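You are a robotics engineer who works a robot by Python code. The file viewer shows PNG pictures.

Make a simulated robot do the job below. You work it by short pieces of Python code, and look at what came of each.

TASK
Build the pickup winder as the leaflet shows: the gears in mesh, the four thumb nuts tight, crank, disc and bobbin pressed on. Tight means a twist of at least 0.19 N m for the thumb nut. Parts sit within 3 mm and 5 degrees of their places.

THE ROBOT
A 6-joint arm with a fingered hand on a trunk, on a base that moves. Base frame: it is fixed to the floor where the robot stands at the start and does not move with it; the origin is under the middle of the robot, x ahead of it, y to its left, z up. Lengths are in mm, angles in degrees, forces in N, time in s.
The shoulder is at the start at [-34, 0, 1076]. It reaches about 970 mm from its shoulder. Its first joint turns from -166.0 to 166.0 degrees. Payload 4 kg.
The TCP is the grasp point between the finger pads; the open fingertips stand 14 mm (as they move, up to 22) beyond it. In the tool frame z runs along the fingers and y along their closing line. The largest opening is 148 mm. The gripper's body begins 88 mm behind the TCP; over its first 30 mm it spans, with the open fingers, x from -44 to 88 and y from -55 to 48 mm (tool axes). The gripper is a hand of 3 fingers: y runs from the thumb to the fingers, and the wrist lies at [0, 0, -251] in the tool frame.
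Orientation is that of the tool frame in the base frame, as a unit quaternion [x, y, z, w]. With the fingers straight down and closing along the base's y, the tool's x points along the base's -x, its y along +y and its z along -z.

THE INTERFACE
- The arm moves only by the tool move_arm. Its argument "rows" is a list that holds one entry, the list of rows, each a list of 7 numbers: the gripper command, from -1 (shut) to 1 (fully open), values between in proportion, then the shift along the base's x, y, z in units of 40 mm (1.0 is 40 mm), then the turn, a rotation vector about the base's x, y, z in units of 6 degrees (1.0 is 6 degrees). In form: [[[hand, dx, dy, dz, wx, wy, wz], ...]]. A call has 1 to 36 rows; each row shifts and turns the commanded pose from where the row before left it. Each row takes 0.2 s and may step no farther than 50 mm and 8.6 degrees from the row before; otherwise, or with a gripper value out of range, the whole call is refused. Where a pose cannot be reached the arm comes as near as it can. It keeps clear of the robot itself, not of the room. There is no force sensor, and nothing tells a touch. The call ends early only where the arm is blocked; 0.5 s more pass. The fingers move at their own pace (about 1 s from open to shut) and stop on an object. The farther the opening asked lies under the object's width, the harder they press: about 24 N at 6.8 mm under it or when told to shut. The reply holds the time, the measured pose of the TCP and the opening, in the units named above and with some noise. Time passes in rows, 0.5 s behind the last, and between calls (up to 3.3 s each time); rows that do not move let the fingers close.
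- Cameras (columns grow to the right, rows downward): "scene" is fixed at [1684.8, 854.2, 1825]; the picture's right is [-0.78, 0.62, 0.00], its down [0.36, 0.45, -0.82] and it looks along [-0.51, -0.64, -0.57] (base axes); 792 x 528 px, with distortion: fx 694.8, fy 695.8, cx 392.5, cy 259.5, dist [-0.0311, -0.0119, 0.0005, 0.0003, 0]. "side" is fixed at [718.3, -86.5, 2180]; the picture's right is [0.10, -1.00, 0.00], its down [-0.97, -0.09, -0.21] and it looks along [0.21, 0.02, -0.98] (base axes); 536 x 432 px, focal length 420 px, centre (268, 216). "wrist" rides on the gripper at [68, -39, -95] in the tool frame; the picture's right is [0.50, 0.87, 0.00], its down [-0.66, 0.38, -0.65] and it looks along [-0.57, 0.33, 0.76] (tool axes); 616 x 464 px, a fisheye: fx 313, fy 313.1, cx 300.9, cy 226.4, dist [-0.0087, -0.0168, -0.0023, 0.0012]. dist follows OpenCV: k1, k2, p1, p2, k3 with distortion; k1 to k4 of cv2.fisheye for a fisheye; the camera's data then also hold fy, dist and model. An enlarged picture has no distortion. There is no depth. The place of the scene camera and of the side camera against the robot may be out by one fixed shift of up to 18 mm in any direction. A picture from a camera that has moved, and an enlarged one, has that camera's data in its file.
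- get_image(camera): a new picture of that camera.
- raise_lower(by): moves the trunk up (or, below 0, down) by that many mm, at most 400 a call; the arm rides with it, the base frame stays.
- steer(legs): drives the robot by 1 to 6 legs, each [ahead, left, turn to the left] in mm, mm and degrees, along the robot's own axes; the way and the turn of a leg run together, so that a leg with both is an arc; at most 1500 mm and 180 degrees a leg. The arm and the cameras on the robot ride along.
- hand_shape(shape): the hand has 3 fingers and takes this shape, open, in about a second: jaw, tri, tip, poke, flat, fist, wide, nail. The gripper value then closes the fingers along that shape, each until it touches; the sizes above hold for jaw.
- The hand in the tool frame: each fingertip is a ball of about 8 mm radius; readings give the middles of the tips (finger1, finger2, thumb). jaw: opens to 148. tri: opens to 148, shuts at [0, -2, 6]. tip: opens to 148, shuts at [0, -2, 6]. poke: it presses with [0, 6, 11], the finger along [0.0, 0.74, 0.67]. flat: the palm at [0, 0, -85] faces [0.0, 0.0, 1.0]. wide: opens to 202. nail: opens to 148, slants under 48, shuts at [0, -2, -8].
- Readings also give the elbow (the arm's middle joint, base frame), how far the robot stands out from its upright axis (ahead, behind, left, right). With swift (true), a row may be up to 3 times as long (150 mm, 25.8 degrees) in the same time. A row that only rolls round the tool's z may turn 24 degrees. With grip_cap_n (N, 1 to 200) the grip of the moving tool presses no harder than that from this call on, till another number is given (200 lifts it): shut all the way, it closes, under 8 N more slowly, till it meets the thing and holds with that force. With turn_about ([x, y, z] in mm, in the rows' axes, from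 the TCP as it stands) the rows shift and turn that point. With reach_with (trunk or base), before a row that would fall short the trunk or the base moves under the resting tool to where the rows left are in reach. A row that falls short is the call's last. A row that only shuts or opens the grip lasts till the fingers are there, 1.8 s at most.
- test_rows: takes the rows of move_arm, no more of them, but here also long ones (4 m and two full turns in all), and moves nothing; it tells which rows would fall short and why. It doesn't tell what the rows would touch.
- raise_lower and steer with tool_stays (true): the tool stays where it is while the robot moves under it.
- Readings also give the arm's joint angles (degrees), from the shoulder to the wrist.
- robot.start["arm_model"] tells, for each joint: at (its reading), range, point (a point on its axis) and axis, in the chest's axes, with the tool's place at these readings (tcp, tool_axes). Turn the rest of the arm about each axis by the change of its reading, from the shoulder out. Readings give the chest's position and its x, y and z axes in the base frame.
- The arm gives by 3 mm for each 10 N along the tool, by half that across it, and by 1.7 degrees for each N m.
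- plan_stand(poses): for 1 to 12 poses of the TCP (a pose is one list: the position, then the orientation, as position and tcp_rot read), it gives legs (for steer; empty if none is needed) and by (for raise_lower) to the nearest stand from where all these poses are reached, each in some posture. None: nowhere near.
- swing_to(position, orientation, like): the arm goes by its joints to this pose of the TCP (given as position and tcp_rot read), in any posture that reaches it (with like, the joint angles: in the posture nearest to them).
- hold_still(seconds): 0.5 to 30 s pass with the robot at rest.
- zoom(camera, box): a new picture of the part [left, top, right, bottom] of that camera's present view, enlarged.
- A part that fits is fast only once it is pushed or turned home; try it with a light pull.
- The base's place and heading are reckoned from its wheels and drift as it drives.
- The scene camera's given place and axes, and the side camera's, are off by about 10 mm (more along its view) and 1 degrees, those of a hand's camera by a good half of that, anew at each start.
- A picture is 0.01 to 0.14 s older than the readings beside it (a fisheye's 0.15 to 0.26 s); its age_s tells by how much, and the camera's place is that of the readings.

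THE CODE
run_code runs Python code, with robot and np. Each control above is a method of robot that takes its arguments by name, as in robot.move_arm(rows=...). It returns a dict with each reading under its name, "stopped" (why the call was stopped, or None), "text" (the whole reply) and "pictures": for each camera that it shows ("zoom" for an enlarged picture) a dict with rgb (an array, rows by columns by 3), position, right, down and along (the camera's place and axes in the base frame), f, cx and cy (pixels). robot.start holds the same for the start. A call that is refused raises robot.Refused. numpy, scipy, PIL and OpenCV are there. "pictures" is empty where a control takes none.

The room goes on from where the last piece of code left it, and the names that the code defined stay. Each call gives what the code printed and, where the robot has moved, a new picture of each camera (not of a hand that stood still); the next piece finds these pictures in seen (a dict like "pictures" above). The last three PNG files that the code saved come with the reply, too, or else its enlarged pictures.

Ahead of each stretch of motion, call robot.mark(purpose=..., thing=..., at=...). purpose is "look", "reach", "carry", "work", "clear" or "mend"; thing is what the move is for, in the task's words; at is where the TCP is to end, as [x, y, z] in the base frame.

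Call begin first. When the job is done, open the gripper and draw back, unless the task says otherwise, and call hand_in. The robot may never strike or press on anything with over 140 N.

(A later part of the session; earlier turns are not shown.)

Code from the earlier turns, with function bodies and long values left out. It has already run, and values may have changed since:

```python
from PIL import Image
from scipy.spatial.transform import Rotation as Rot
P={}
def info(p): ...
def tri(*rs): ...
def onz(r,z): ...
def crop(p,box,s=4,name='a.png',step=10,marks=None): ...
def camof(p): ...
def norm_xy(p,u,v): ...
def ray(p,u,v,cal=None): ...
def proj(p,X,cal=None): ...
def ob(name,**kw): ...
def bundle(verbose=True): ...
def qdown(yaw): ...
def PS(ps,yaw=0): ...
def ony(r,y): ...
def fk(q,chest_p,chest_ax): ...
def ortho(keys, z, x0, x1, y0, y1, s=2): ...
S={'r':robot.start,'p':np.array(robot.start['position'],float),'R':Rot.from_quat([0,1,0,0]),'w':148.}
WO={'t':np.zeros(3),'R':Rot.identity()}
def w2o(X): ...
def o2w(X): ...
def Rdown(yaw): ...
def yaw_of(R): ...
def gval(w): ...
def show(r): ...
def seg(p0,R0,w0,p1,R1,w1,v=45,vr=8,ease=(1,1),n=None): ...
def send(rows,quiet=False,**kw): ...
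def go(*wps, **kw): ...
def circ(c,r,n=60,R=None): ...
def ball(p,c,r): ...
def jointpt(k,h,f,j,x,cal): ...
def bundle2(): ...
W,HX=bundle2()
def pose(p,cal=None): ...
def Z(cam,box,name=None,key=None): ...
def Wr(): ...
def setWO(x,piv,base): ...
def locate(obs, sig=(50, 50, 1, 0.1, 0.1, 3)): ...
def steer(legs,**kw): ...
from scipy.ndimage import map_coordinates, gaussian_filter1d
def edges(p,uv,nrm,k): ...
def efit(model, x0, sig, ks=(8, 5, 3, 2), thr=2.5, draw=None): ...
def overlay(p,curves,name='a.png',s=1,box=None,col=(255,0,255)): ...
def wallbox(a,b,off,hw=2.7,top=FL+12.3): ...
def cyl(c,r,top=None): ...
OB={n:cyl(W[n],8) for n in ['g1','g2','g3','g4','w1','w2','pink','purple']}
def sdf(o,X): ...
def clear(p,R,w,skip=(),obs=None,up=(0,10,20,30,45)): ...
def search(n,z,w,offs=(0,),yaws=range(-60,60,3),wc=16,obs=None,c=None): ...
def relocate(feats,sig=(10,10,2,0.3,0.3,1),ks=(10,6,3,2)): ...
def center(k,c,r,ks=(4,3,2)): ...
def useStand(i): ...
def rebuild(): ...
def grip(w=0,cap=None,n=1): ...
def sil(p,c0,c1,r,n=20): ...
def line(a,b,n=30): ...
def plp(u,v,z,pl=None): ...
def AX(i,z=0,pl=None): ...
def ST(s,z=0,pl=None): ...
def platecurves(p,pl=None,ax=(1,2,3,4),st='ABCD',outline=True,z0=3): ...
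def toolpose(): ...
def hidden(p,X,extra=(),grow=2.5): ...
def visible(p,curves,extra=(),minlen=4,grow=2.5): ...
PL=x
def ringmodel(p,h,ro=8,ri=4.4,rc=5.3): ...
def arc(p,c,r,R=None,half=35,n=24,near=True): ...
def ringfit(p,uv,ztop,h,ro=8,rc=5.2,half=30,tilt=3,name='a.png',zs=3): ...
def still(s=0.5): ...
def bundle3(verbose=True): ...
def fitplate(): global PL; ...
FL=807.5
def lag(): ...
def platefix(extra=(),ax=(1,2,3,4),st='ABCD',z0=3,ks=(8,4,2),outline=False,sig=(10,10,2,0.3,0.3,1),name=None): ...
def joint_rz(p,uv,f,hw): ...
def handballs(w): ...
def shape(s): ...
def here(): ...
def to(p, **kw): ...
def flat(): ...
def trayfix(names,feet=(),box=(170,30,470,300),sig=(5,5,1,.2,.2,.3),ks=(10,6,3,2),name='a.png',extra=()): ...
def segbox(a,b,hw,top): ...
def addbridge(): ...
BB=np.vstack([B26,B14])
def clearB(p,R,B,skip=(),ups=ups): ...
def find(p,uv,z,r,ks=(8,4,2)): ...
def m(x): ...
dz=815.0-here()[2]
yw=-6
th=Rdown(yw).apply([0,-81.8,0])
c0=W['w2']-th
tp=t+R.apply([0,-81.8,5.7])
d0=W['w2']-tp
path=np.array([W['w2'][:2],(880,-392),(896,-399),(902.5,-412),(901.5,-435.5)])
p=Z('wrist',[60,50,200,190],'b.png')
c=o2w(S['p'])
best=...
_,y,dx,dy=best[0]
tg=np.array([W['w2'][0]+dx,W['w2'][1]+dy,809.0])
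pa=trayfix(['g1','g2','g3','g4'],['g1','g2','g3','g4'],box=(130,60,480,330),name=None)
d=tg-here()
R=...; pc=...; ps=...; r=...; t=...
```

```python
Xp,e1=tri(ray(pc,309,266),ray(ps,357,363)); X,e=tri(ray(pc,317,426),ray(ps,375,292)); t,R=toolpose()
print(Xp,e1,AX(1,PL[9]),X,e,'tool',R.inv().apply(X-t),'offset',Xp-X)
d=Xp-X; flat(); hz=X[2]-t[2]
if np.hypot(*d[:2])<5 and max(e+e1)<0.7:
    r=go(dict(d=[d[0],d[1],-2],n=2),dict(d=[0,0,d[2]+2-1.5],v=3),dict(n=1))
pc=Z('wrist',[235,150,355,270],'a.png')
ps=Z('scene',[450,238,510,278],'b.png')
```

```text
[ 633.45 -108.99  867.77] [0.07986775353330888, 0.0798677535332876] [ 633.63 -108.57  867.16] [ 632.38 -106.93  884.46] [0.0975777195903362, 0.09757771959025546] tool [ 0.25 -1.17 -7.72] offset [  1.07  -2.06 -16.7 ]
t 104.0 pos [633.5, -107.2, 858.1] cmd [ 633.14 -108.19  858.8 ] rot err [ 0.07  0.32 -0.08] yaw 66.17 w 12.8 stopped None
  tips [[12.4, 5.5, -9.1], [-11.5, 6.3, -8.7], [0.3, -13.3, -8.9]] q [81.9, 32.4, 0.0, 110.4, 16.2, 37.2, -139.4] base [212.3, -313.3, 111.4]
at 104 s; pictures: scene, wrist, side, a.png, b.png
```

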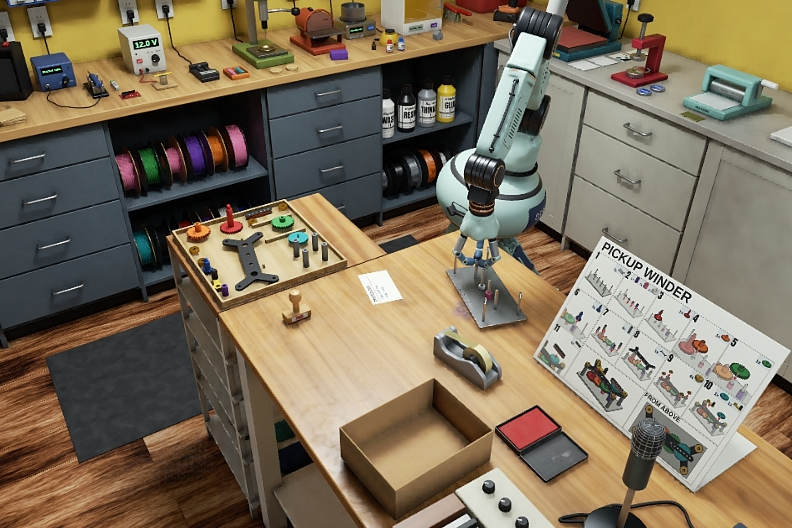

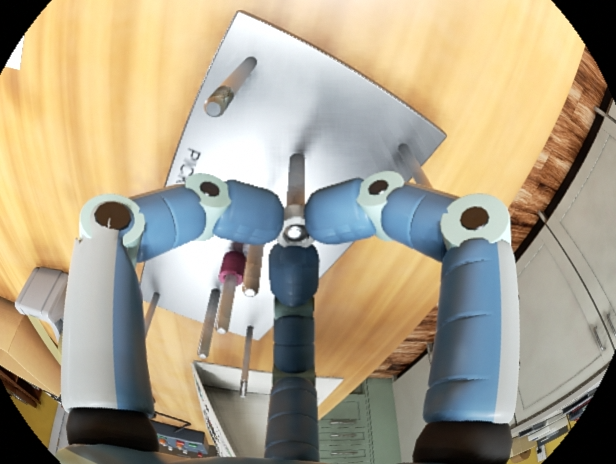

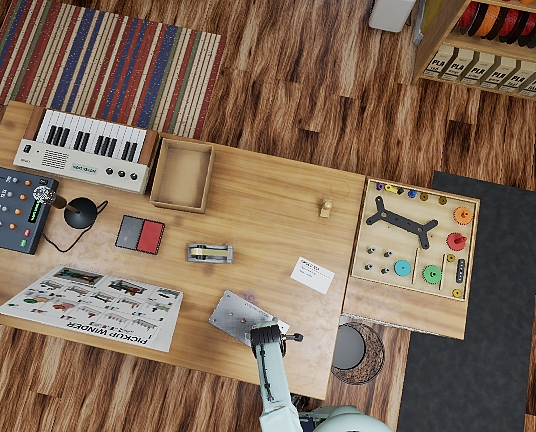

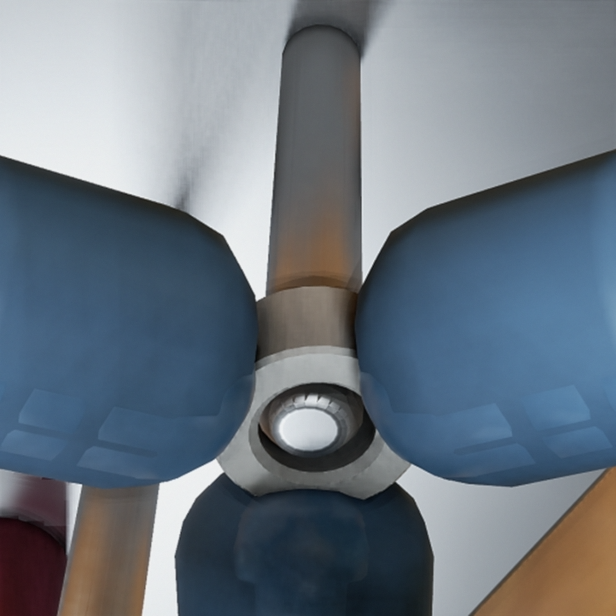

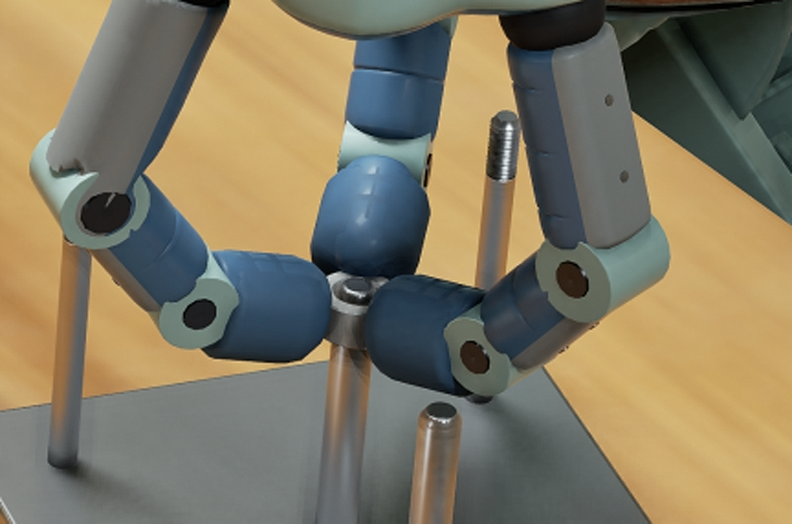

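```python
dz=814.3-here()[2]
r=go(dict(d=[0,0,dz+5],v=12),dict(d=[0,0,-5],v=3),quiet=True)
robot.mark(purpose='clear',thing='second white washer',at=[633,-109,930])
grip(26); useStand(1); OB.pop('w2',None)
c=o2w(S['p']); go(dict(p=[c[0],c[1],840],v=20),dict(p=[c[0],c[1],930],v=35),quiet=True)
robot.mark(purpose='reach',thing='purple spacer',at=[float(v) for v in W['purple']])
shape('jaw')
def base():
    b=S['r']['robot x, y, heading']; return o2w([b[0],b[1],0])[:2], b[2]+np.degrees(WO['R'].as_euler('zyx')[0])
def walk(*pts):
    c,h=base(); legs=[]; R=Rot.from_euler('z',-h,degrees=True)
    for q in pts:
        d=R.apply([q[0]-c[0],q[1]-c[1],0]); legs.append([float(d[0]),float(d[1]),0]); c=np.array(q[:2],float)
    b0=S['r']['robot x, y, heading']; Rc=S['R']
    r=steer(legs)
    # keep the commanded tilt upright: only the heading changed
    S['R']=Rot.from_euler('z',yaw_of(Rot.from_quat(r['tcp_rot']))-yaw_of(Rc),degrees=True)*Rc
    if r['stopped']: print(r['text'])
    print('base',base()); return r
print('basket',tri(ray('sd_corner',263,211),ray('wr_corner',259,256))[0],'cart',onz(ray('sd0',464,339),801.5),onz(ray('sd0',480,199),801.5),base())
r=walk((100,-560),(390,-985),(950,-1062))
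```

```text
t 106.8 pos [633.4, -107.6, 812.8] cmd [ 633.14 -108.19  814.65] rot err [ 0.07  0.32 -0.08] yaw 66.17 w 25.7 stopped None
  tips [[17.7, 10.0, -8.2], [-18.1, 10.6, -7.8], [0.0, -21.3, -7.8]] q [81.1, 37.6, 0.0, 110.5, 18.6, 32.0, -141.5] base [212.3, -313.3, 111.4]
t 109.3 pos [632.7, -107.3, 929.3] cmd [ 633.14 -108.19  930.  ] rot err [ 0.07  0.32 -0.08] yaw 66.17 w 142.9 stopped None
  tips [[71.0, 40.6, 5.5], [-69.9, 40.9, 6.1], [-0.4, -80.8, 5.6]] q [83.4, 24.9, 0.0, 108.3, 13.5, 46.7, -137.3] base [212.3, -313.3, 111.4]
basket [ 556.98 -504.79  271.98] cart [ 681.87 -737.77  801.5 ] [1150.41 -789.59  801.5 ] (array([ 212.4 , -311.22]), np.float64(111.15009037101073))
t 119.0 pos [1381.0, -826.6, 929.4] cmd [1381.  -826.6  929.4] rot err [0. 0. 0.] yaw 66.59 w 147.0 stopped None
  tips [[71.2, 40.3, 6.0], [-70.5, 40.7, 5.7], [-0.2, -82.5, 5.9]] q [83.4, 24.9, 0.0, 108.3, 13.3, 46.6, -137.1] base [962.5, -1035.1, 112.0]
  chest [987.7, -1096.3, 1081.1] out [260.0, 301.0, 358.0, 536.0]
base (array([  959.44, -1036.29]), np.float64(111.75009037101073))
at 119 s; pictures: scene, wrist, side
```

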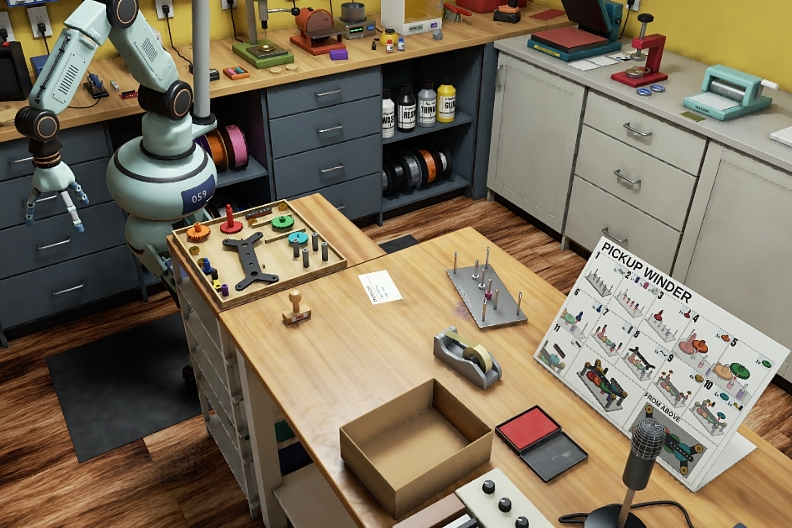

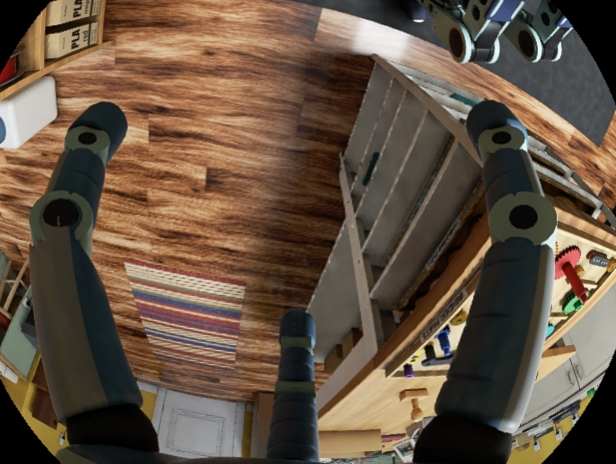

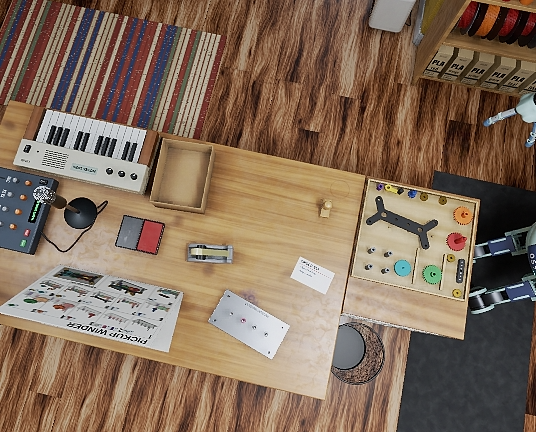

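```python
pu=W['purple']; print(pu,W['crankhub'],W['knob'],W['blue'])
r=go(dict(p=[pu[0]+15,pu[1]-25,915],yaw=23.5,w=27),dict(p=[pu[0],pu[1],885],v=20),dict(d=[0,0,-3],n=2),dict(n=2))
pa=Z('wrist',[150,30,450,300],'a.png')
```

```text
[1149.88 -440.93  834.21] [1154.06 -471.72  817.6 ] [1140.92 -510.21  838.41] [1139.5  -552.41  849.93]
t 122.5 pos [1149.5, -438.7, 882.3] cmd [1150.34 -438.92  882.  ] rot err [ 0.14 -0.09  0.26] yaw 24.01 w 25.9 stopped None
  tips [[17.4, 10.2, 6.0], [-17.9, 11.4, 5.9], [0.1, -21.1, 5.7]] q [38.4, 47.4, 0.0, 62.6, 6.8, 62.4, -43.1] base [962.6, -1035.1, 112.0]
at 123 s; pictures: scene, wrist, side, a.png
```

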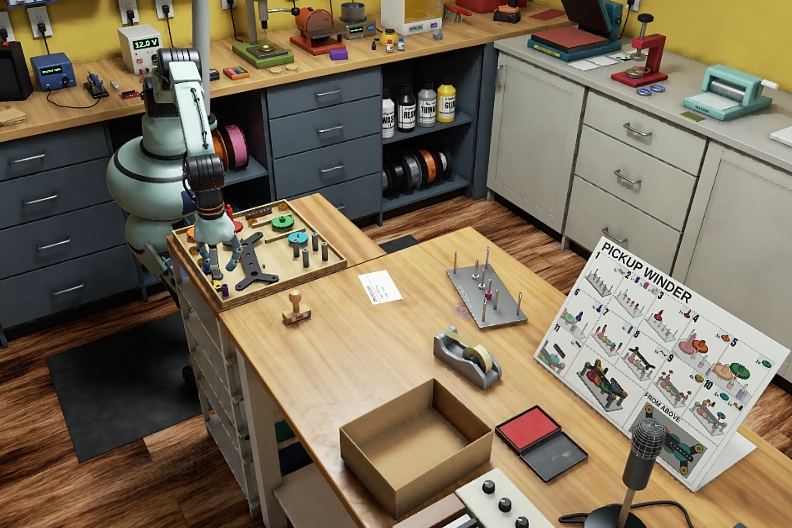

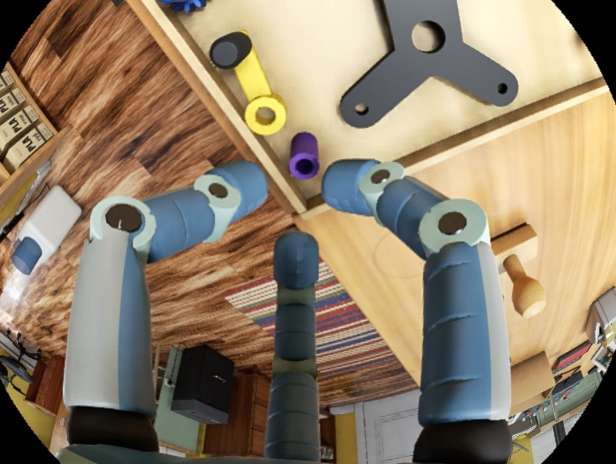

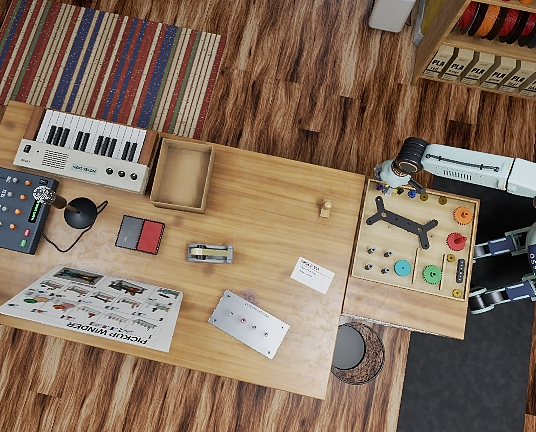

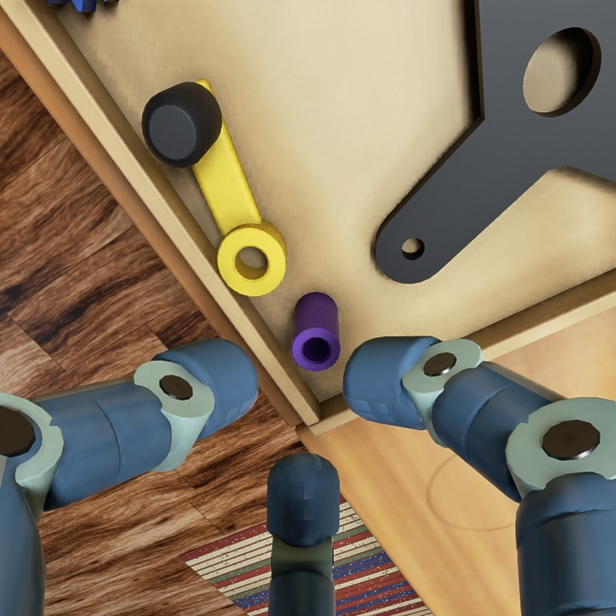

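```python
pr=Wr()
locate([(pa,n,uv) for n,uv in dict(purple=(316,349),crankhub=(251,263),knob=(170,130),bA=(413,248),b1=(562,71)).items()]+[(pr,'bB',(502,88))],sig=(50,50,1,.15,.15,3))
flat(); print(here(),base())
pz=Z('wrist',[265,115,345,195])
X=find(pz,proj(pz,W['purple']),W['purple'][2],7.9); print(X-W['purple'])
def keep(p): p['WO']={'R':WO['R'],'t':WO['t'].copy()}; return p
P['wrB_crank']=keep(Z('wrist',[195,15,305,145],'a.png')); P['wrB_br']=keep(Z('wrist',[335,0,525,135],'b.png'))
nb=np.cross(W['bB']-W['bA'],W['bC']-W['bA']); nb/=np.linalg.norm(nb)*np.sign(nb[2]); RB=Rot.align_vectors([nb],[[0,0,1]])[0]; print('bridge normal',nb,np.degrees(RB.as_rotvec()))
for n,r0,ps_ in[('b1',9,['wrB_br','sd_t1','sc_t3']),('b4',8.5,['sd_t1','sc_t3']),('b2',4.5,['sd_t1','sc_t3']),('bA',3.5,['wrB_br','sd_t1','sc_t3'])]:
    for k in ps_:
        x,q=efit(lambda x:[(P[k],circ([x[0],x[1],W[n][2]],x[2],60,RB))],[*W[n][:2],r0],[3,3,2],ks=(6,3,2)); print(n,k,x,q)
OB['crankhub']=cyl(W['crankhub'],11.5); OB['knob']=cyl(W['knob'],8.5); OB['blue']=cyl(W['blue'],8); OB['bluegear']=cyl(W['blue'],14.3,FL+10)
for z in(834,835,836): print(z,[(y,clear([X[0],X[1],z],Rdown(y),26,skip=['purple'])) for y in(15,24,33)])
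```

```text
corr [ 1.78 -3.94 -0.34  0.01 -0.04 -0.26] res [[0.2, 1.7], [-2.6, -0.9], [2.7, -0.2], [0.1, 0.4], [-1.1, -0.3], [1.1, -0.3]]
[1150.82 -444.65  881.96] (array([  958.6 , -1039.36]), np.float64(111.4884193603107))
found [1149.85 -441.18    7.92] inl 60/60 med 0.14
[-0.03 -0.25  0.  ]
bridge normal [0.07 0.04 1.  ] [-2.1   3.97  0.  ]
b1 wrB_br [1058.77 -460.52    9.18] inl 58/60 med 0.10
b1 sd_t1 [1058.66 -461.23    9.21] inl 52/60 med 0.10
b1 sc_t3 [1058.58 -461.57    9.21] inl 60/60 med 0.08
b4 sd_t1 [1016.8  -580.6     8.22] inl 56/60 med 0.09
b4 sc_t3 [1017.22 -580.68    8.19] inl 55/60 med 0.06
b2 sd_t1 [1044.72 -501.02    4.62] inl 57/60 med 0.06
b2 sc_t3 [1044.84 -501.2     4.58] inl 60/60 med 0.03
bA wrB_br [1110.27 -442.88    3.61] inl 58/60 med 0.09
bA sd_t1 [1109.73 -441.77    2.37] inl 51/60 med 0.30
bA sc_t3 [1110.48 -442.88    3.61] inl 60/60 med 0.04
834 [(15, (np.float64(-0.0), 'wF')), (24, (np.float64(1.2), 'wF')), (33, (np.float64(0.5), 'wF'))]
835 [(15, (np.float64(0.9), 'wF')), (24, (np.float64(2.0), 'wF')), (33, (np.float64(1.5), 'wF'))]
836 [(15, (np.float64(1.9), 'wF')), (24, (np.float64(2.9), 'wF')), (33, (np.float64(2.4), 'wF'))]
at 123 s; pictures: a.png, b.png
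```

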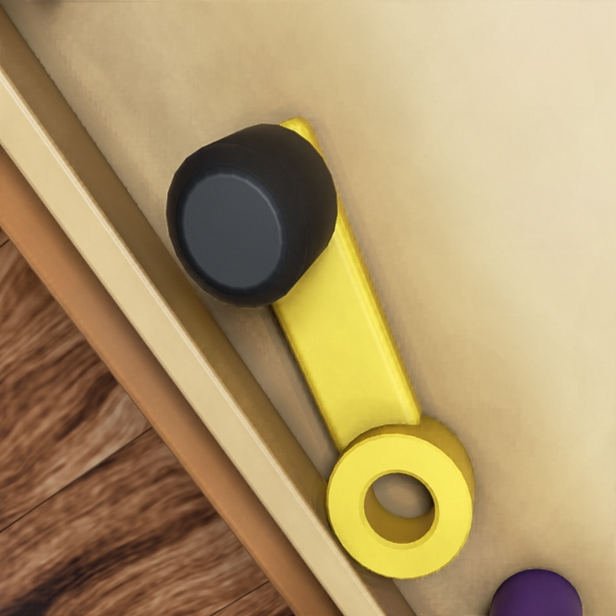

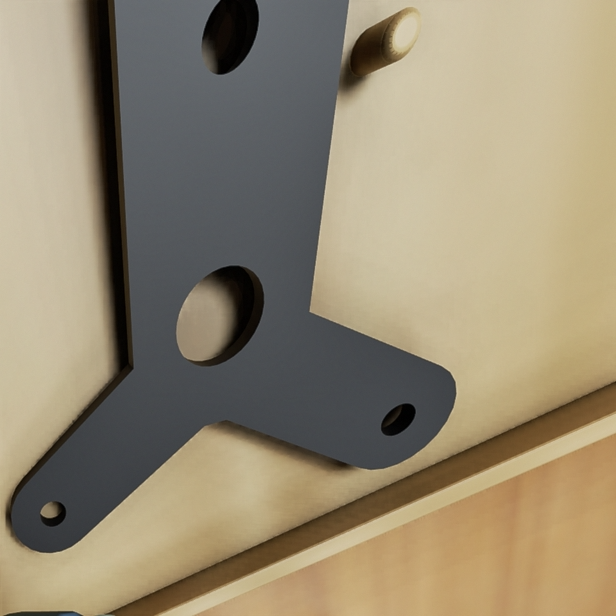

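```python
r=go(to([X[0],X[1],862],v=20),to([X[0],X[1],835],v=10),dict(n=1),quiet=True)
r=grip(0,10)
p=Z('wrist',[235,130,355,250],'a.png')
a=AX(4,PL[9]); robot.mark(purpose='carry',thing='purple spacer',at=[float(a[0]),float(a[1]),839])
A2=np.array([160,-400.])
def preset(target,stand,z=930):
    c,h=base(); return [c[0]+target[0]-stand[0],c[1]+target[1]-stand[1],z]
r=go(dict(d=[0,0,20],v=12),dict(d=[0,0,45],v=30),dict(p=preset(a,A2),yaw=66))
print(r['width'])
if r['width']>8: r=walk((390,-1000),(100,-560),A2)
```

```text
t 125.1 pos [1150.0, -435.2, 835.1] cmd [1149.33 -435.46  835.04] rot err [ 0.14 -0.09  0.26] yaw 24.01 w 11.5 stopped None
  tips [[10.9, 6.4, 5.9], [-10.9, 6.9, 6.4], [0.6, -13.9, 4.9]] q [37.9, 51.7, 0.0, 62.3, 6.9, 58.5, -43.0] base [962.6, -1035.1, 112.0]
t 128.7 pos [1483.7, -624.5, 930.9] cmd [1483.66 -622.89  930.34] rot err [ 0.06 -0.1   0.07] yaw 66.59 w 11.6 stopped None
  tips [[11.1, 4.9, 6.1], [-11.0, 5.9, 5.0], [0.5, -13.2, 5.8]] q [72.5, 53.2, 0.0, 51.8, 9.5, 72.3, -119.8] base [962.6, -1035.1, 112.0]
11.6
t 137.9 pos [657.3, 9.4, 930.3] cmd [657.3   9.4 930.3] rot err [0. 0. 0.] yaw 68.14 w 12.1 stopped None
  tips [[11.1, 4.9, 6.1], [-11.9, 7.0, 5.9], [-0.5, -13.9, 5.6]] q [72.6, 53.4, 0.0, 51.4, 9.8, 72.5, -119.9] base [147.0, -415.2, 113.5]
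  chest [175.1, -474.3, 1080.1] out [260.0, 301.0, 358.0, 688.0]
base (array([ 148.57, -412.2 ]), np.float64(112.9884193603107))
at 138 s; pictures: scene, wrist, side, a.png
```

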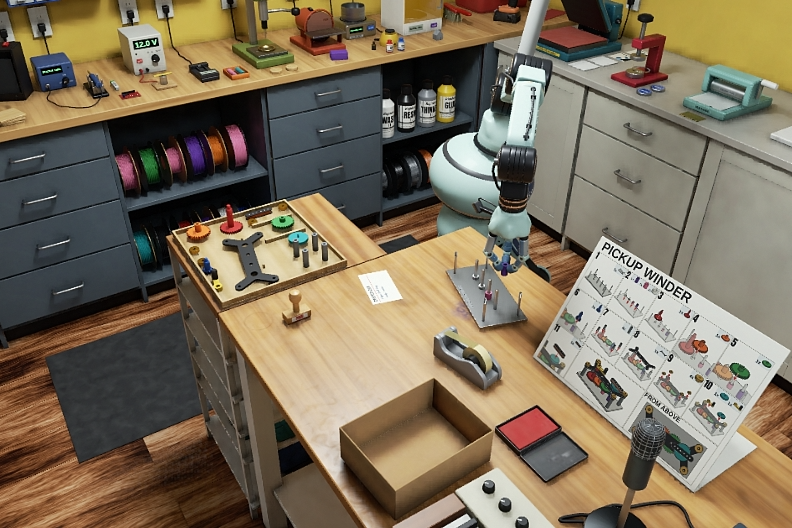

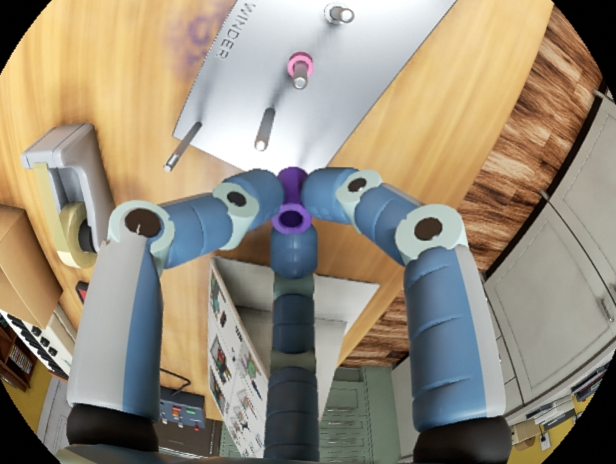

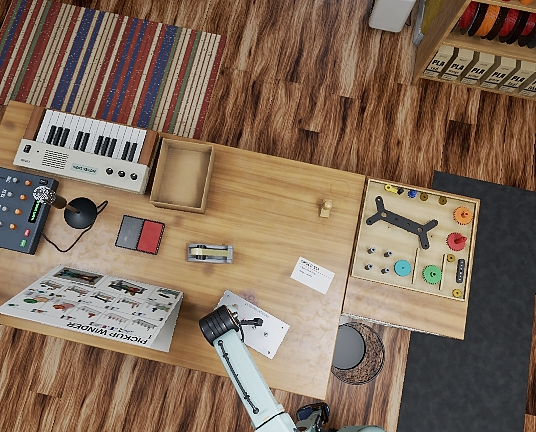

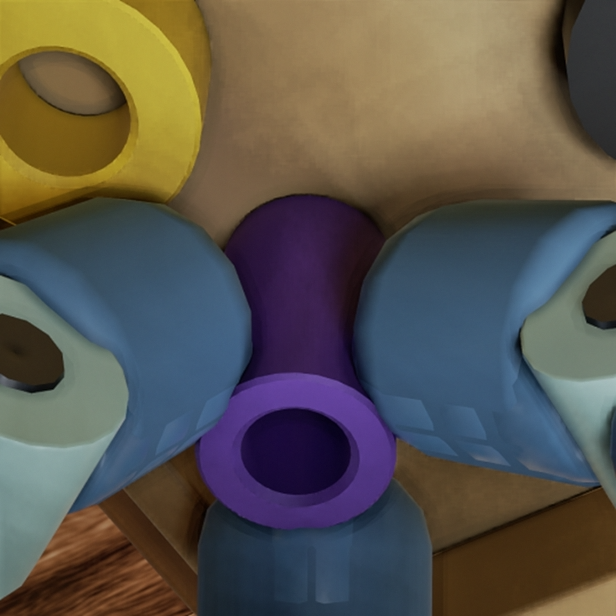

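```python
def platerough(**kw):
    pr=Wr(); o=[]
    for n,uv in kw.items():
        X=AX(int(n[1]),PL[9]) if n[0]=='a' else ST(n[1],PL[10]) if n[0]=='s' else W[n]
        o.append((pr,X,uv))
    locate(o,sig=(50,50,1,.15,.15,3)); flat(); print(here(),base())
platerough(a2=(346,15),a3=(300,82),a4=(261,145),sC=(168,166),c4=(173,134))
a=AX(4,PL[9]); off=Rdown(66).apply([1.2,-1.2,0])
r=go(dict(p=[a[0]-off[0],a[1]-off[1],907],yaw=66,v=15),dict(d=[0,0,-4],n=2),dict(n=3))
t,R=toolpose(); ex=[[*(t+R.apply([0,0,z])),9] for z in(2,10,18,26)]
platefix(ex,z0=18)
def zoomat(cam,X,half,name=None):
    p0=seen[cam] if cam!='wrist' else Wr(); u,v=proj(p0,X); h,w=p0['rgb'].shape[:2]
    hv=half*h/w if cam!='wrist' else half
    return Z(cam,[max(0,u-half),max(0,v-hv),min(w,u+half),min(h,v+hv)],name)
pc=Z('wrist',[235,130,355,250],'a.png'); ps=zoomat('scene',a+[0,0,18],33,'b.png')
```

```text
corr [-0.3  -1.81  3.37  0.02 -0.05  0.45] res [[0.8, -0.0], [0.2, -0.3], [-0.3, -0.7], [-0.4, 0.7], [-0.4, 1.4]]
[662.34   6.02 933.33] (array([ 151.61, -418.07]), np.float64(113.44310857522827))
t 139.5 pos [678.9, 12.4, 900.4] cmd [679.07  12.52 899.97] rot err [0.13 0.22 0.02] yaw 66.08 w 11.7 stopped None
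  tips [[11.6, 6.8, 6.0], [-10.7, 6.0, 6.5], [0.1, -12.2, 5.3]] q [73.1, 59.8, 0.0, 43.9, 9.8, 73.8, -118.2] base [147.2, -414.8, 113.5]
reloc [-0.45  0.26 -2.77  0.08 -0.01 -0.28] inl 485/563 med 0.36 | WO rot [ 0.08 -0.01 -0.33] tcp world [683.48   9.26 900.65] odom [678.9, 12.4, 900.4]
at 140 s; pictures: scene, wrist, side, a.png, b.png
```

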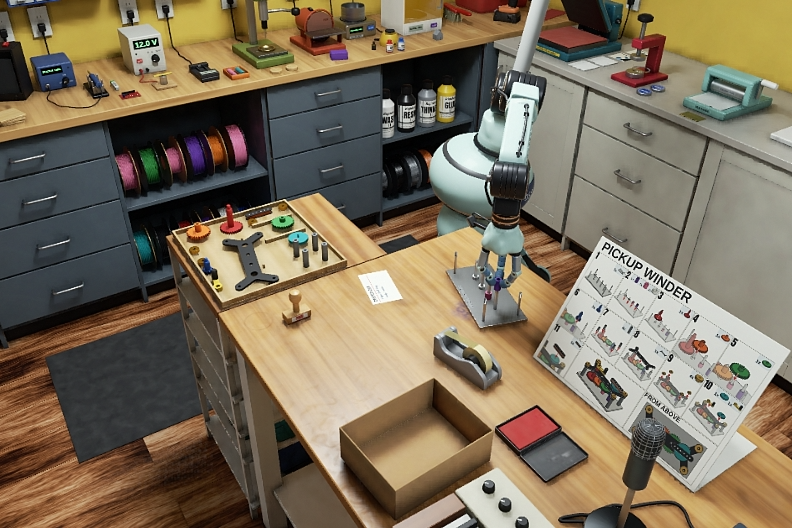

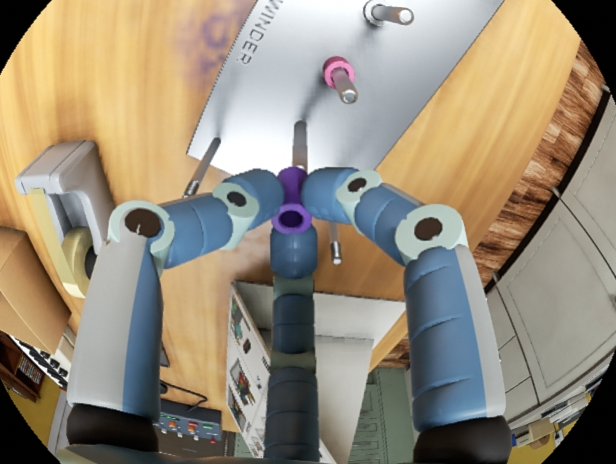

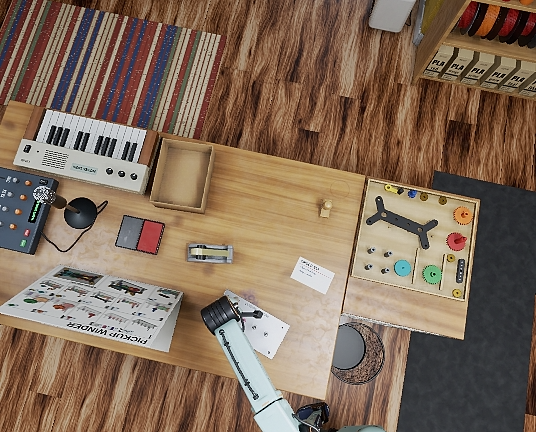

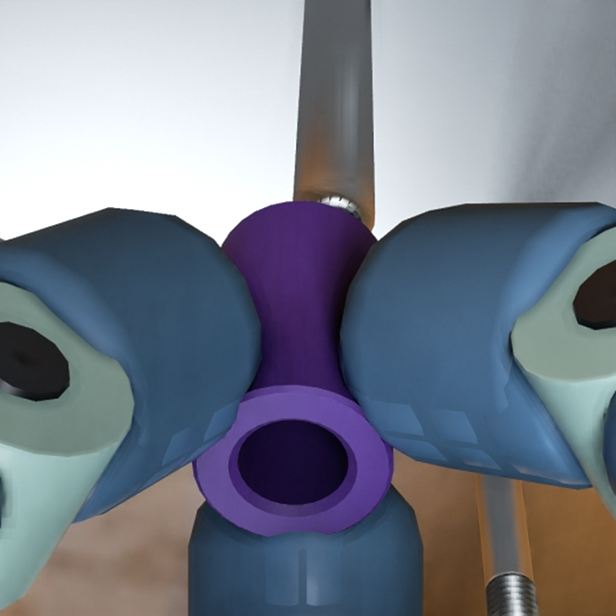

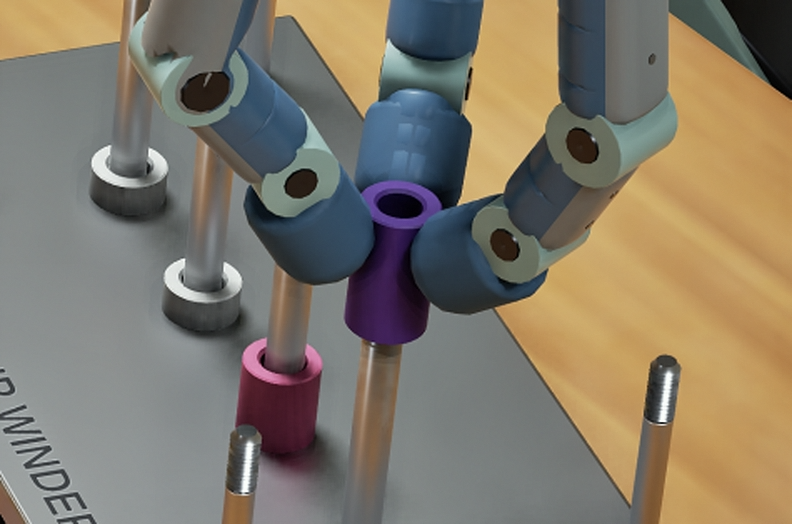

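```python
def cylfit(pc,ps,uvc,uvs,h,ro,show=True,half=30):
    X,e=tri(ray(pc,*uvc),ray(ps,*uvs))
    def m(x):
        Rr=Rot.from_rotvec(np.radians([x[3],x[4],0])); c=x[:3]; b=c-Rr.apply([0,0,h]); up=Rr.apply([0,0,1])
        return [(pc,circ(c-0.3*up,ro,60,Rr)),(pc,arc(pc,b,ro,Rr,half)),(ps,circ(c-0.3*up,ro,40,Rr)),(ps,arc(ps,b,ro,Rr,75,30))]+[(ps,C) for C in sil(ps,b+up,b+up*max(4,h-20),ro,12)]
    x,q=efit(m,[*X,0,0],[2,2,2,3,3],ks=(12,8,4,2)); Rr=Rot.from_rotvec(np.radians([x[3],x[4],0])); b=x[:3]-Rr.apply([0,0,h]); t,R=toolpose()
    print('tri',X,np.round(e,2),'top',x[:3],'tilt',x[3:],'bottom',b,q,'| tool top',R.inv().apply(x[:3]-t),'bottom',R.inv().apply(b-t))
    if show:
        A=overlay(pc,[C for p,C in m(x) if p is pc],None).crop((150,150,470,616)); u,v=proj(ps,(x[:3]+b)/2).astype(int)
        B=overlay(ps,[C for p,C in m(x) if p is ps]+platecurves(ps,outline=False),None,1).crop((u-160,v-233,u+160,v+233))
        Image.fromarray(np.hstack([np.array(A),np.array(B)])).save('c.png')
    return x[:3],b,Rr
top,bot,Rr=cylfit(pc,ps,(293,461),(400,203),26.8,7.92)
d=AX(4,PL[9])-bot; print(d); flat()
if np.hypot(*d[:2])<5:
    r=go(dict(d=[d[0],d[1],-1],n=2),dict(d=[0,0,d[2]+1-8],v=3),dict(n=1))
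ps=zoomat('scene',a+[0,0,10],33,'b.png')
```

```text
tri [687.1   10.01 900.58] [0. 0.] top [687.06  10.4  900.78] tilt [-1.4  -0.27] bottom [687.19   9.75 873.99] inl 91/178 med 0.31 | tool top [-2.51 -2.79 -0.13] bottom [-1.92 -3.31 26.66]
[-2.47 -2.21 -6.82]
t 141.2 pos [676.3, 10.7, 885.0] cmd [676.61  10.3  885.15] rot err [0.13 0.22 0.02] yaw 66.08 w 11.6 stopped None
  tips [[11.6, 6.8, 6.0], [-10.7, 6.0, 6.5], [0.1, -12.2, 5.3]] q [72.9, 59.6, 0.0, 46.9, 9.9, 71.1, -118.5] base [147.2, -414.8, 113.5]
at 141 s; pictures: scene, wrist, side, c.png, b.png
```

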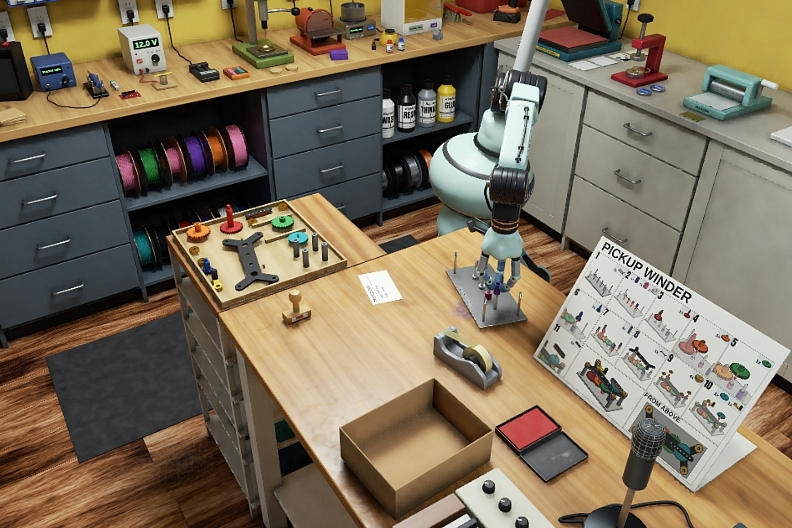

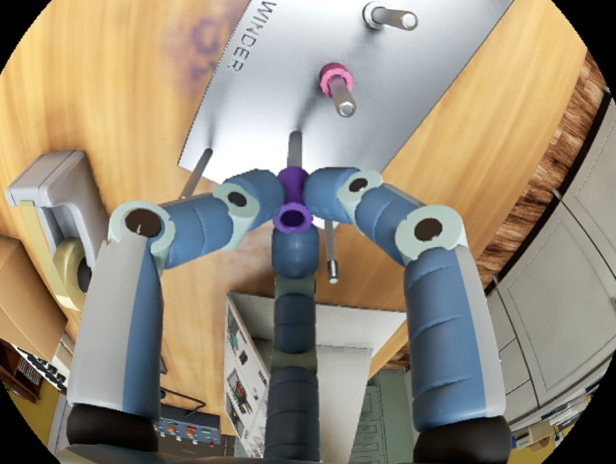

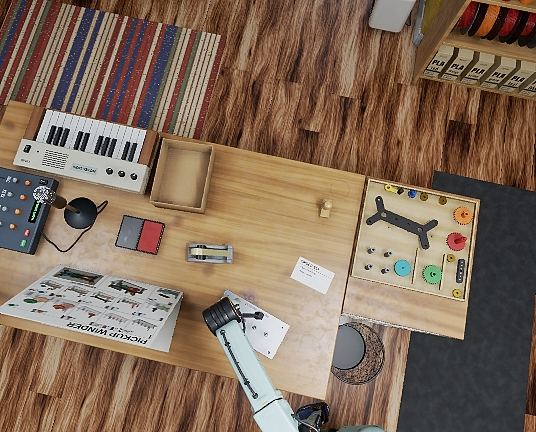

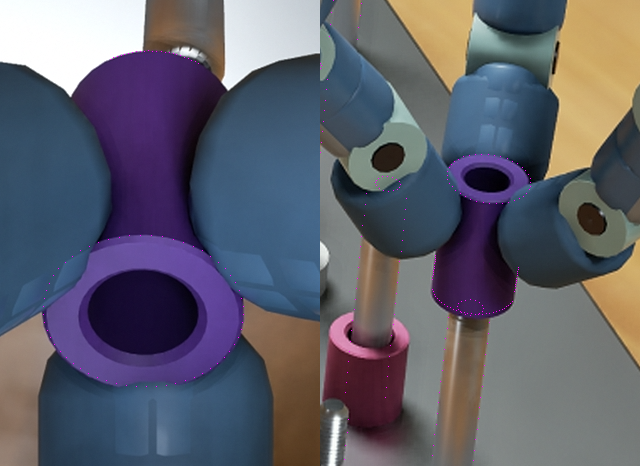

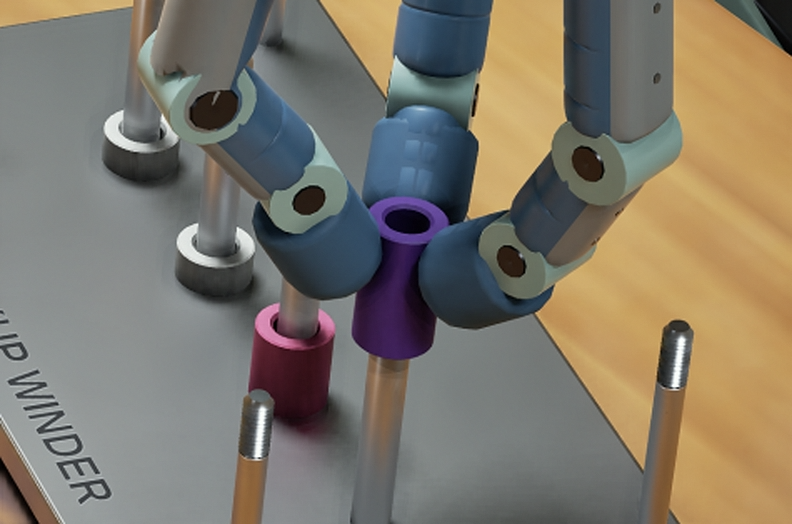

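```python
r=go(dict(d=[0,0,-42],v=12),dict(d=[0,0,-4.6],v=3))
robot.mark(purpose='clear',thing='purple spacer',at=[684,8,935])
grip(27); OB.pop('purple',None)
c=o2w(S['p']); go(dict(p=[c[0],c[1],860],v=20),dict(p=[c[0],c[1],935],v=35),quiet=True)
def fixedzoom(cam,X,half,key):
    p=zoomat(cam,X,half); P[key]=p; return p
ims=[]
for n,z in(('red',840),('orange',825),('green',822),('blue',828)):
    p=fixedzoom('scene',[*W[n][:2],z],42,'sc_'+n); ims.append(p['rgb'][:,180:612]); fixedzoom('side',[*W[n][:2],820],30,'sd_'+n)
Image.fromarray(np.hstack(ims[:2])).save('a.png');Image.fromarray(np.hstack(ims[2:])).save('b.png')
Image.fromarray(np.vstack([np.hstack([P['sd_'+n]['rgb'][:,60:476] for n in g]) for g in(('red','orange'),('green','blue'))])).save('c.png')
```

```text
t 142.9 pos [679.3, 10.7, 840.3] cmd [676.61  10.3  838.55] rot err [0.13 0.22 0.02] yaw 66.08 w 11.4 stopped None
  tips [[11.6, 6.8, 6.0], [-11.0, 6.9, 6.2], [0.1, -12.2, 5.3]] q [72.4, 63.0, 0.0, 47.6, 10.2, 66.9, -118.7] base [147.2, -414.8, 113.5]
t 143.9 pos [679.2, 10.7, 839.9] cmd [676.61  10.3  838.55] rot err [0.13 0.22 0.02] yaw 66.08 w 28.3 stopped None
  tips [[19.5, 11.1, 5.9], [-18.8, 11.2, 6.7], [-0.4, -21.7, 6.5]] q [72.4, 63.0, 0.0, 47.7, 10.2, 66.8, -118.7] base [147.2, -414.8, 113.5]
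at 145 s; pictures: scene, wrist, side, a.png, b.png, c.png
```

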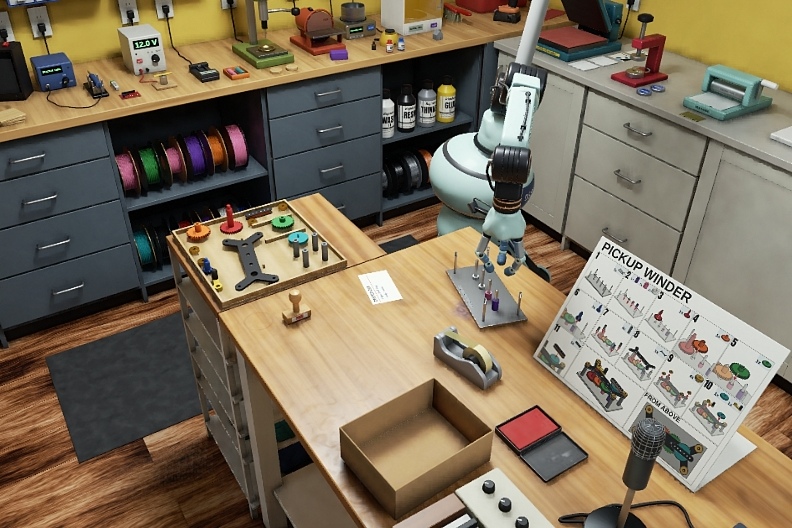

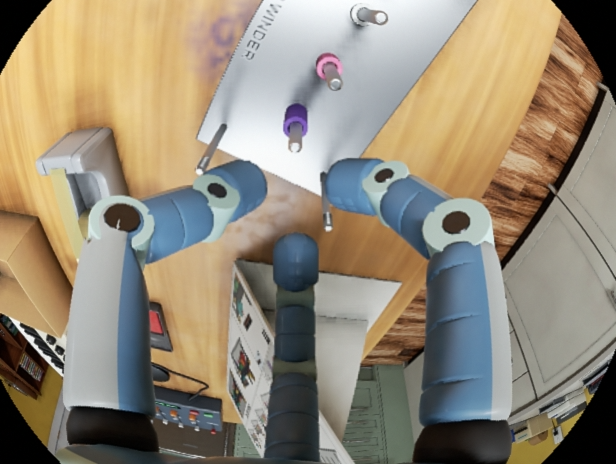

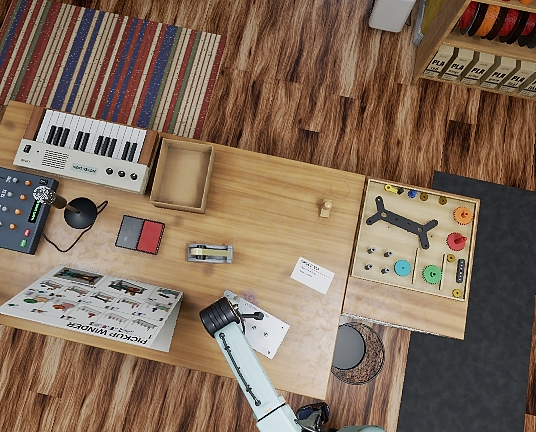

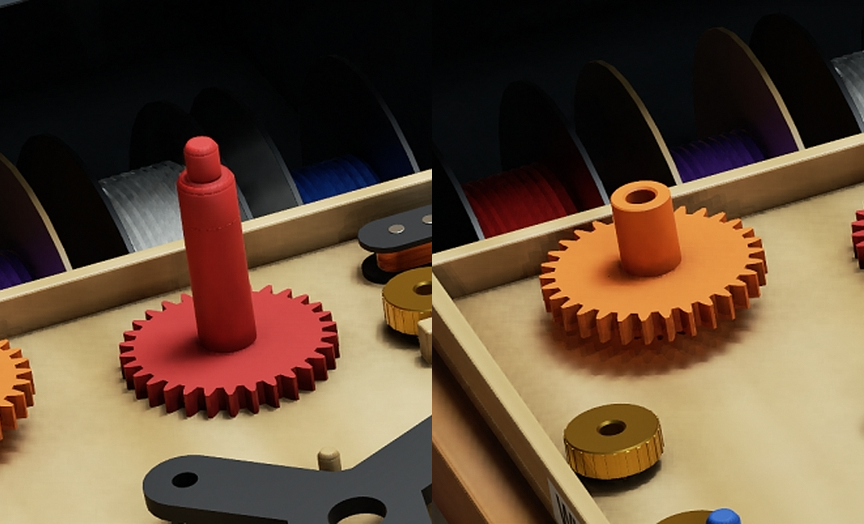

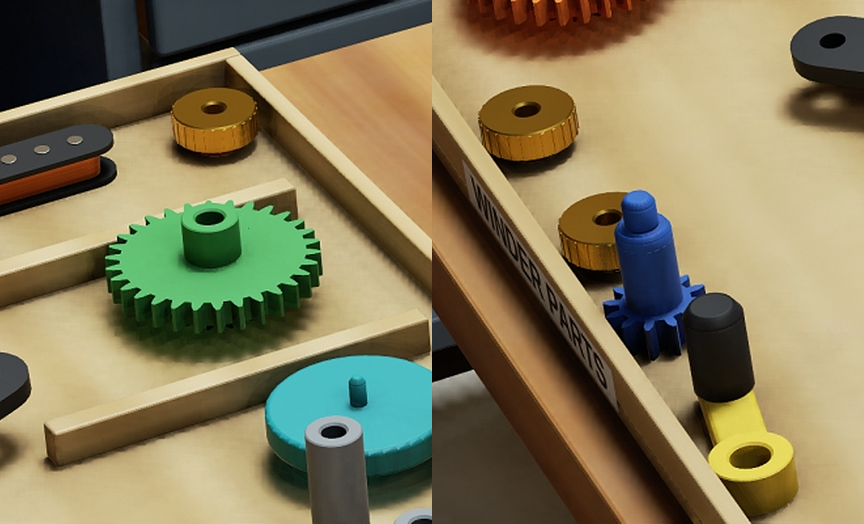

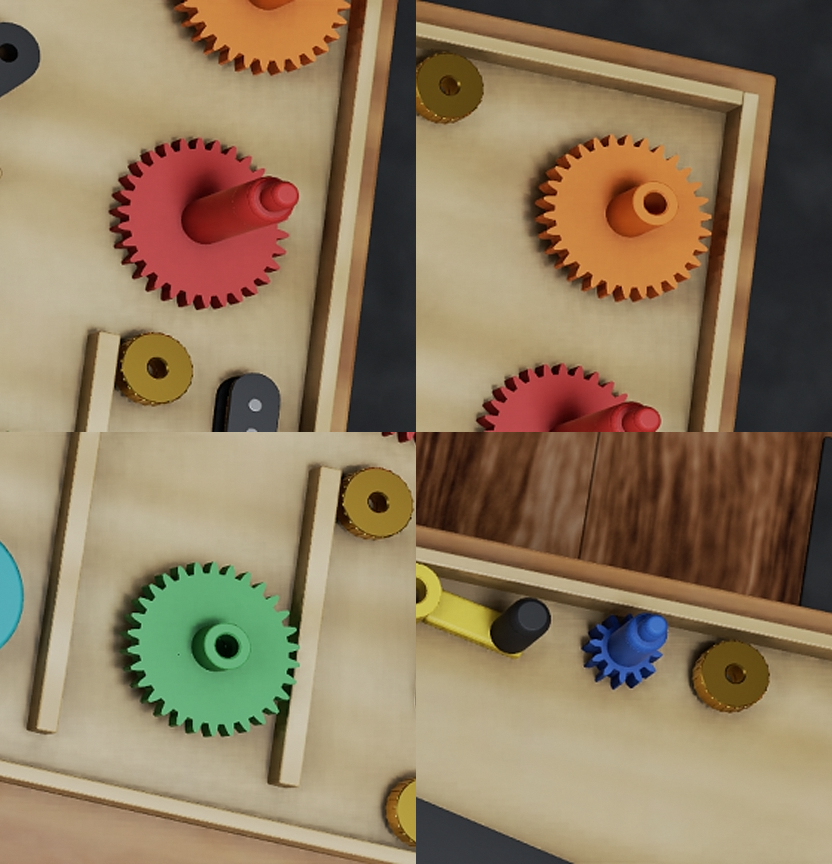

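```python
def gearcurve(c,N,ph,Rr=None,m=2.0,k=12):
    # tooth outline; ph: direction (deg) of a tooth's middle
    rp=m*N/2; ra=rp+m*0.97; rf=rp-1.25*m; hp=180./N
    prof=[(-1.0,rf),(-0.72,rf),(-0.62,rp-0.6*m),(-0.46,rp),(-0.33,rp+0.5*m),(-0.17,ra),(0.17,ra),(0.33,rp+0.5*m),(0.46,rp),(0.62,rp-0.6*m),(0.72,rf)]
    A=np.concatenate([[ph+2*hp*i+hp*a for a,_ in prof] for i in range(N)]); r=np.tile([b for _,b in prof],N)
    Q=np.stack([r*np.cos(np.radians(A)),r*np.sin(np.radians(A)),0*r],-1); Q=np.vstack([Q,Q[:1]]); Q=np.vstack([np.stack([Q[:-1],(Q[:-1]+Q[1:])/2],1).reshape(-1,3)])
    return np.asarray(c)+(Q if Rr is None else Rr.apply(Q))
def phasescan(p,c,N,Rr=None,mask=None):
    # strongest N-fold colour ripple on the pitch circle, face colour = tooth
    t=np.linspace(0,360,N*24,endpoint=False); rp=N*1.0
    def samp(r):
        Q=np.stack([r*np.cos(np.radians(t)),r*np.sin(np.radians(t)),0*t],-1); Q=np.asarray(c)+(Q if Rr is None else Rr.apply(Q)); uv=proj(p,Q)
        return np.stack([map_coordinates(p['rgb'][...,k].astype(float),[uv[:,1],uv[:,0]],order=1,mode='nearest') for k in range(3)],-1),Q,uv
    a,Q,uv=samp(rp+0.3); f,_,_=samp(rp-4); dd=-np.minimum(np.linalg.norm(a-f,axis=1),50)
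    h,w=p['rgb'].shape[:2]; ok=(uv[:,0]>0)&(uv[:,0]<w)&(uv[:,1]>0)&(uv[:,1]<h)
    if mask is not None: ok&=mask(Q)
    z=((dd-dd[ok].mean())*np.exp(1j*N*np.radians(t)))[ok].mean(); return np.degrees(np.angle(z))/N%(360/N),abs(z)
G={}
for n,N,z in(('red',30,FL+8),('orange',30,FL+18),('green',30,FL+18),('blue',12,FL+9)):
    c=np.array([*W[n][:2],z]); print(n,[(NN,np.round(phasescan(P['sd_'+n],c,NN),1)) for NN in(N-1,N,N+1)])
    ph=phasescan(P['sd_'+n],c,N)[0]
    x,q=efit(lambda x:[(P[k+n],gearcurve(x[:3],N,x[3])) for k in('sd_','sc_')],[*c,ph],[2,2,2,3],ks=(3,2)); print('  ',x,'above floor %.1f'%(x[2]-FL),q,W[n]); G[n]=x
    z0=x[2]+2; z1={'red':FL+58,'orange':W[n][2]-2,'green':W[n][2]-2,'blue':FL+28}[n]
    y,q=efit(lambda y:[(P['sc_'+n],C) for C in sil(P['sc_'+n],[x[0]+y[1]*.78,x[1]-y[1]*.62,z0],[x[0]+y[1]*.78,x[1]-y[1]*.62,z1],y[0])],[8,0],[2,2],ks=(6,3,2)); print('   shaft r',y,q)
def zat(p,c,uv):
    o,d=ray(p,*uv); t=np.dot(c[:2]-o[:2],d[:2])/np.dot(d[:2],d[:2]); return (o+t*d)[2]-FL
print('red shoulder',zat(P['sc_red'],G['red'],(206+180,181)),'tip',zat(P['sc_red'],G['red'],(201+180,145)),'blue shoulder',zat(P['sc_blue'],G['blue'],(642-432+180,227)),'tip',zat(P['sc_blue'],G['blue'],(639-432+180,199)))
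Image.fromarray(np.hstack([np.array(overlay(P['sc_'+n],[gearcurve(G[n][:3],N,G[n][3])],None,2,(280,200,520,430),col=(255,255,255))) for n,N in(('red',30),('blue',12))])).save('a.png')
```

```text
red [(29, array([4.9, 2.3])), (30, array([2.9, 9. ])), (31, array([6.7, 3.9]))]
   [ 991.98 -705.23  814.41    2.83] above floor 6.9 inl 1003/1320 med 0.45 [ 992.02 -705.11  880.31]
   shaft r [8.41 0.23] inl 40/40 med 0.15
orange [(29, array([0.9, 4.9])), (30, array([11.4,  8.6])), (31, array([3.8, 5.2]))]
   [1080.47 -722.35  825.68   11.48] above floor 18.2 inl 780/1320 med 0.52 [1081.09 -723.03  846.86]
   shaft r [8.41 1.03] inl 37/40 med 0.09
green [(29, array([3.9, 3.6])), (30, array([0.8, 9.6])), (31, array([3.8, 3.7]))]
   [ 873.89 -624.53  825.55    0.89] above floor 18.0 inl 752/1320 med 0.55 [ 873.9  -625.18  837.  ]
   shaft r [8.43 0.62] inl 40/40 med 0.06
blue [(11, array([15.4,  3. ])), (12, array([26.3,  4.3])), (13, array([14.8,  3.2]))]
   [1139.85 -553.28  816.32   25.81] above floor 8.8 inl 328/528 med 0.59 [1139.5  -552.41  849.93]
   shaft r [7.4  0.05] inl 38/40 med 0.14
red shoulder 60.76755467176065 tip 72.83610264833601 blue shoulder 32.8720487870786 tip 41.825381743490425
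at 145 s; pictures: a.png
```

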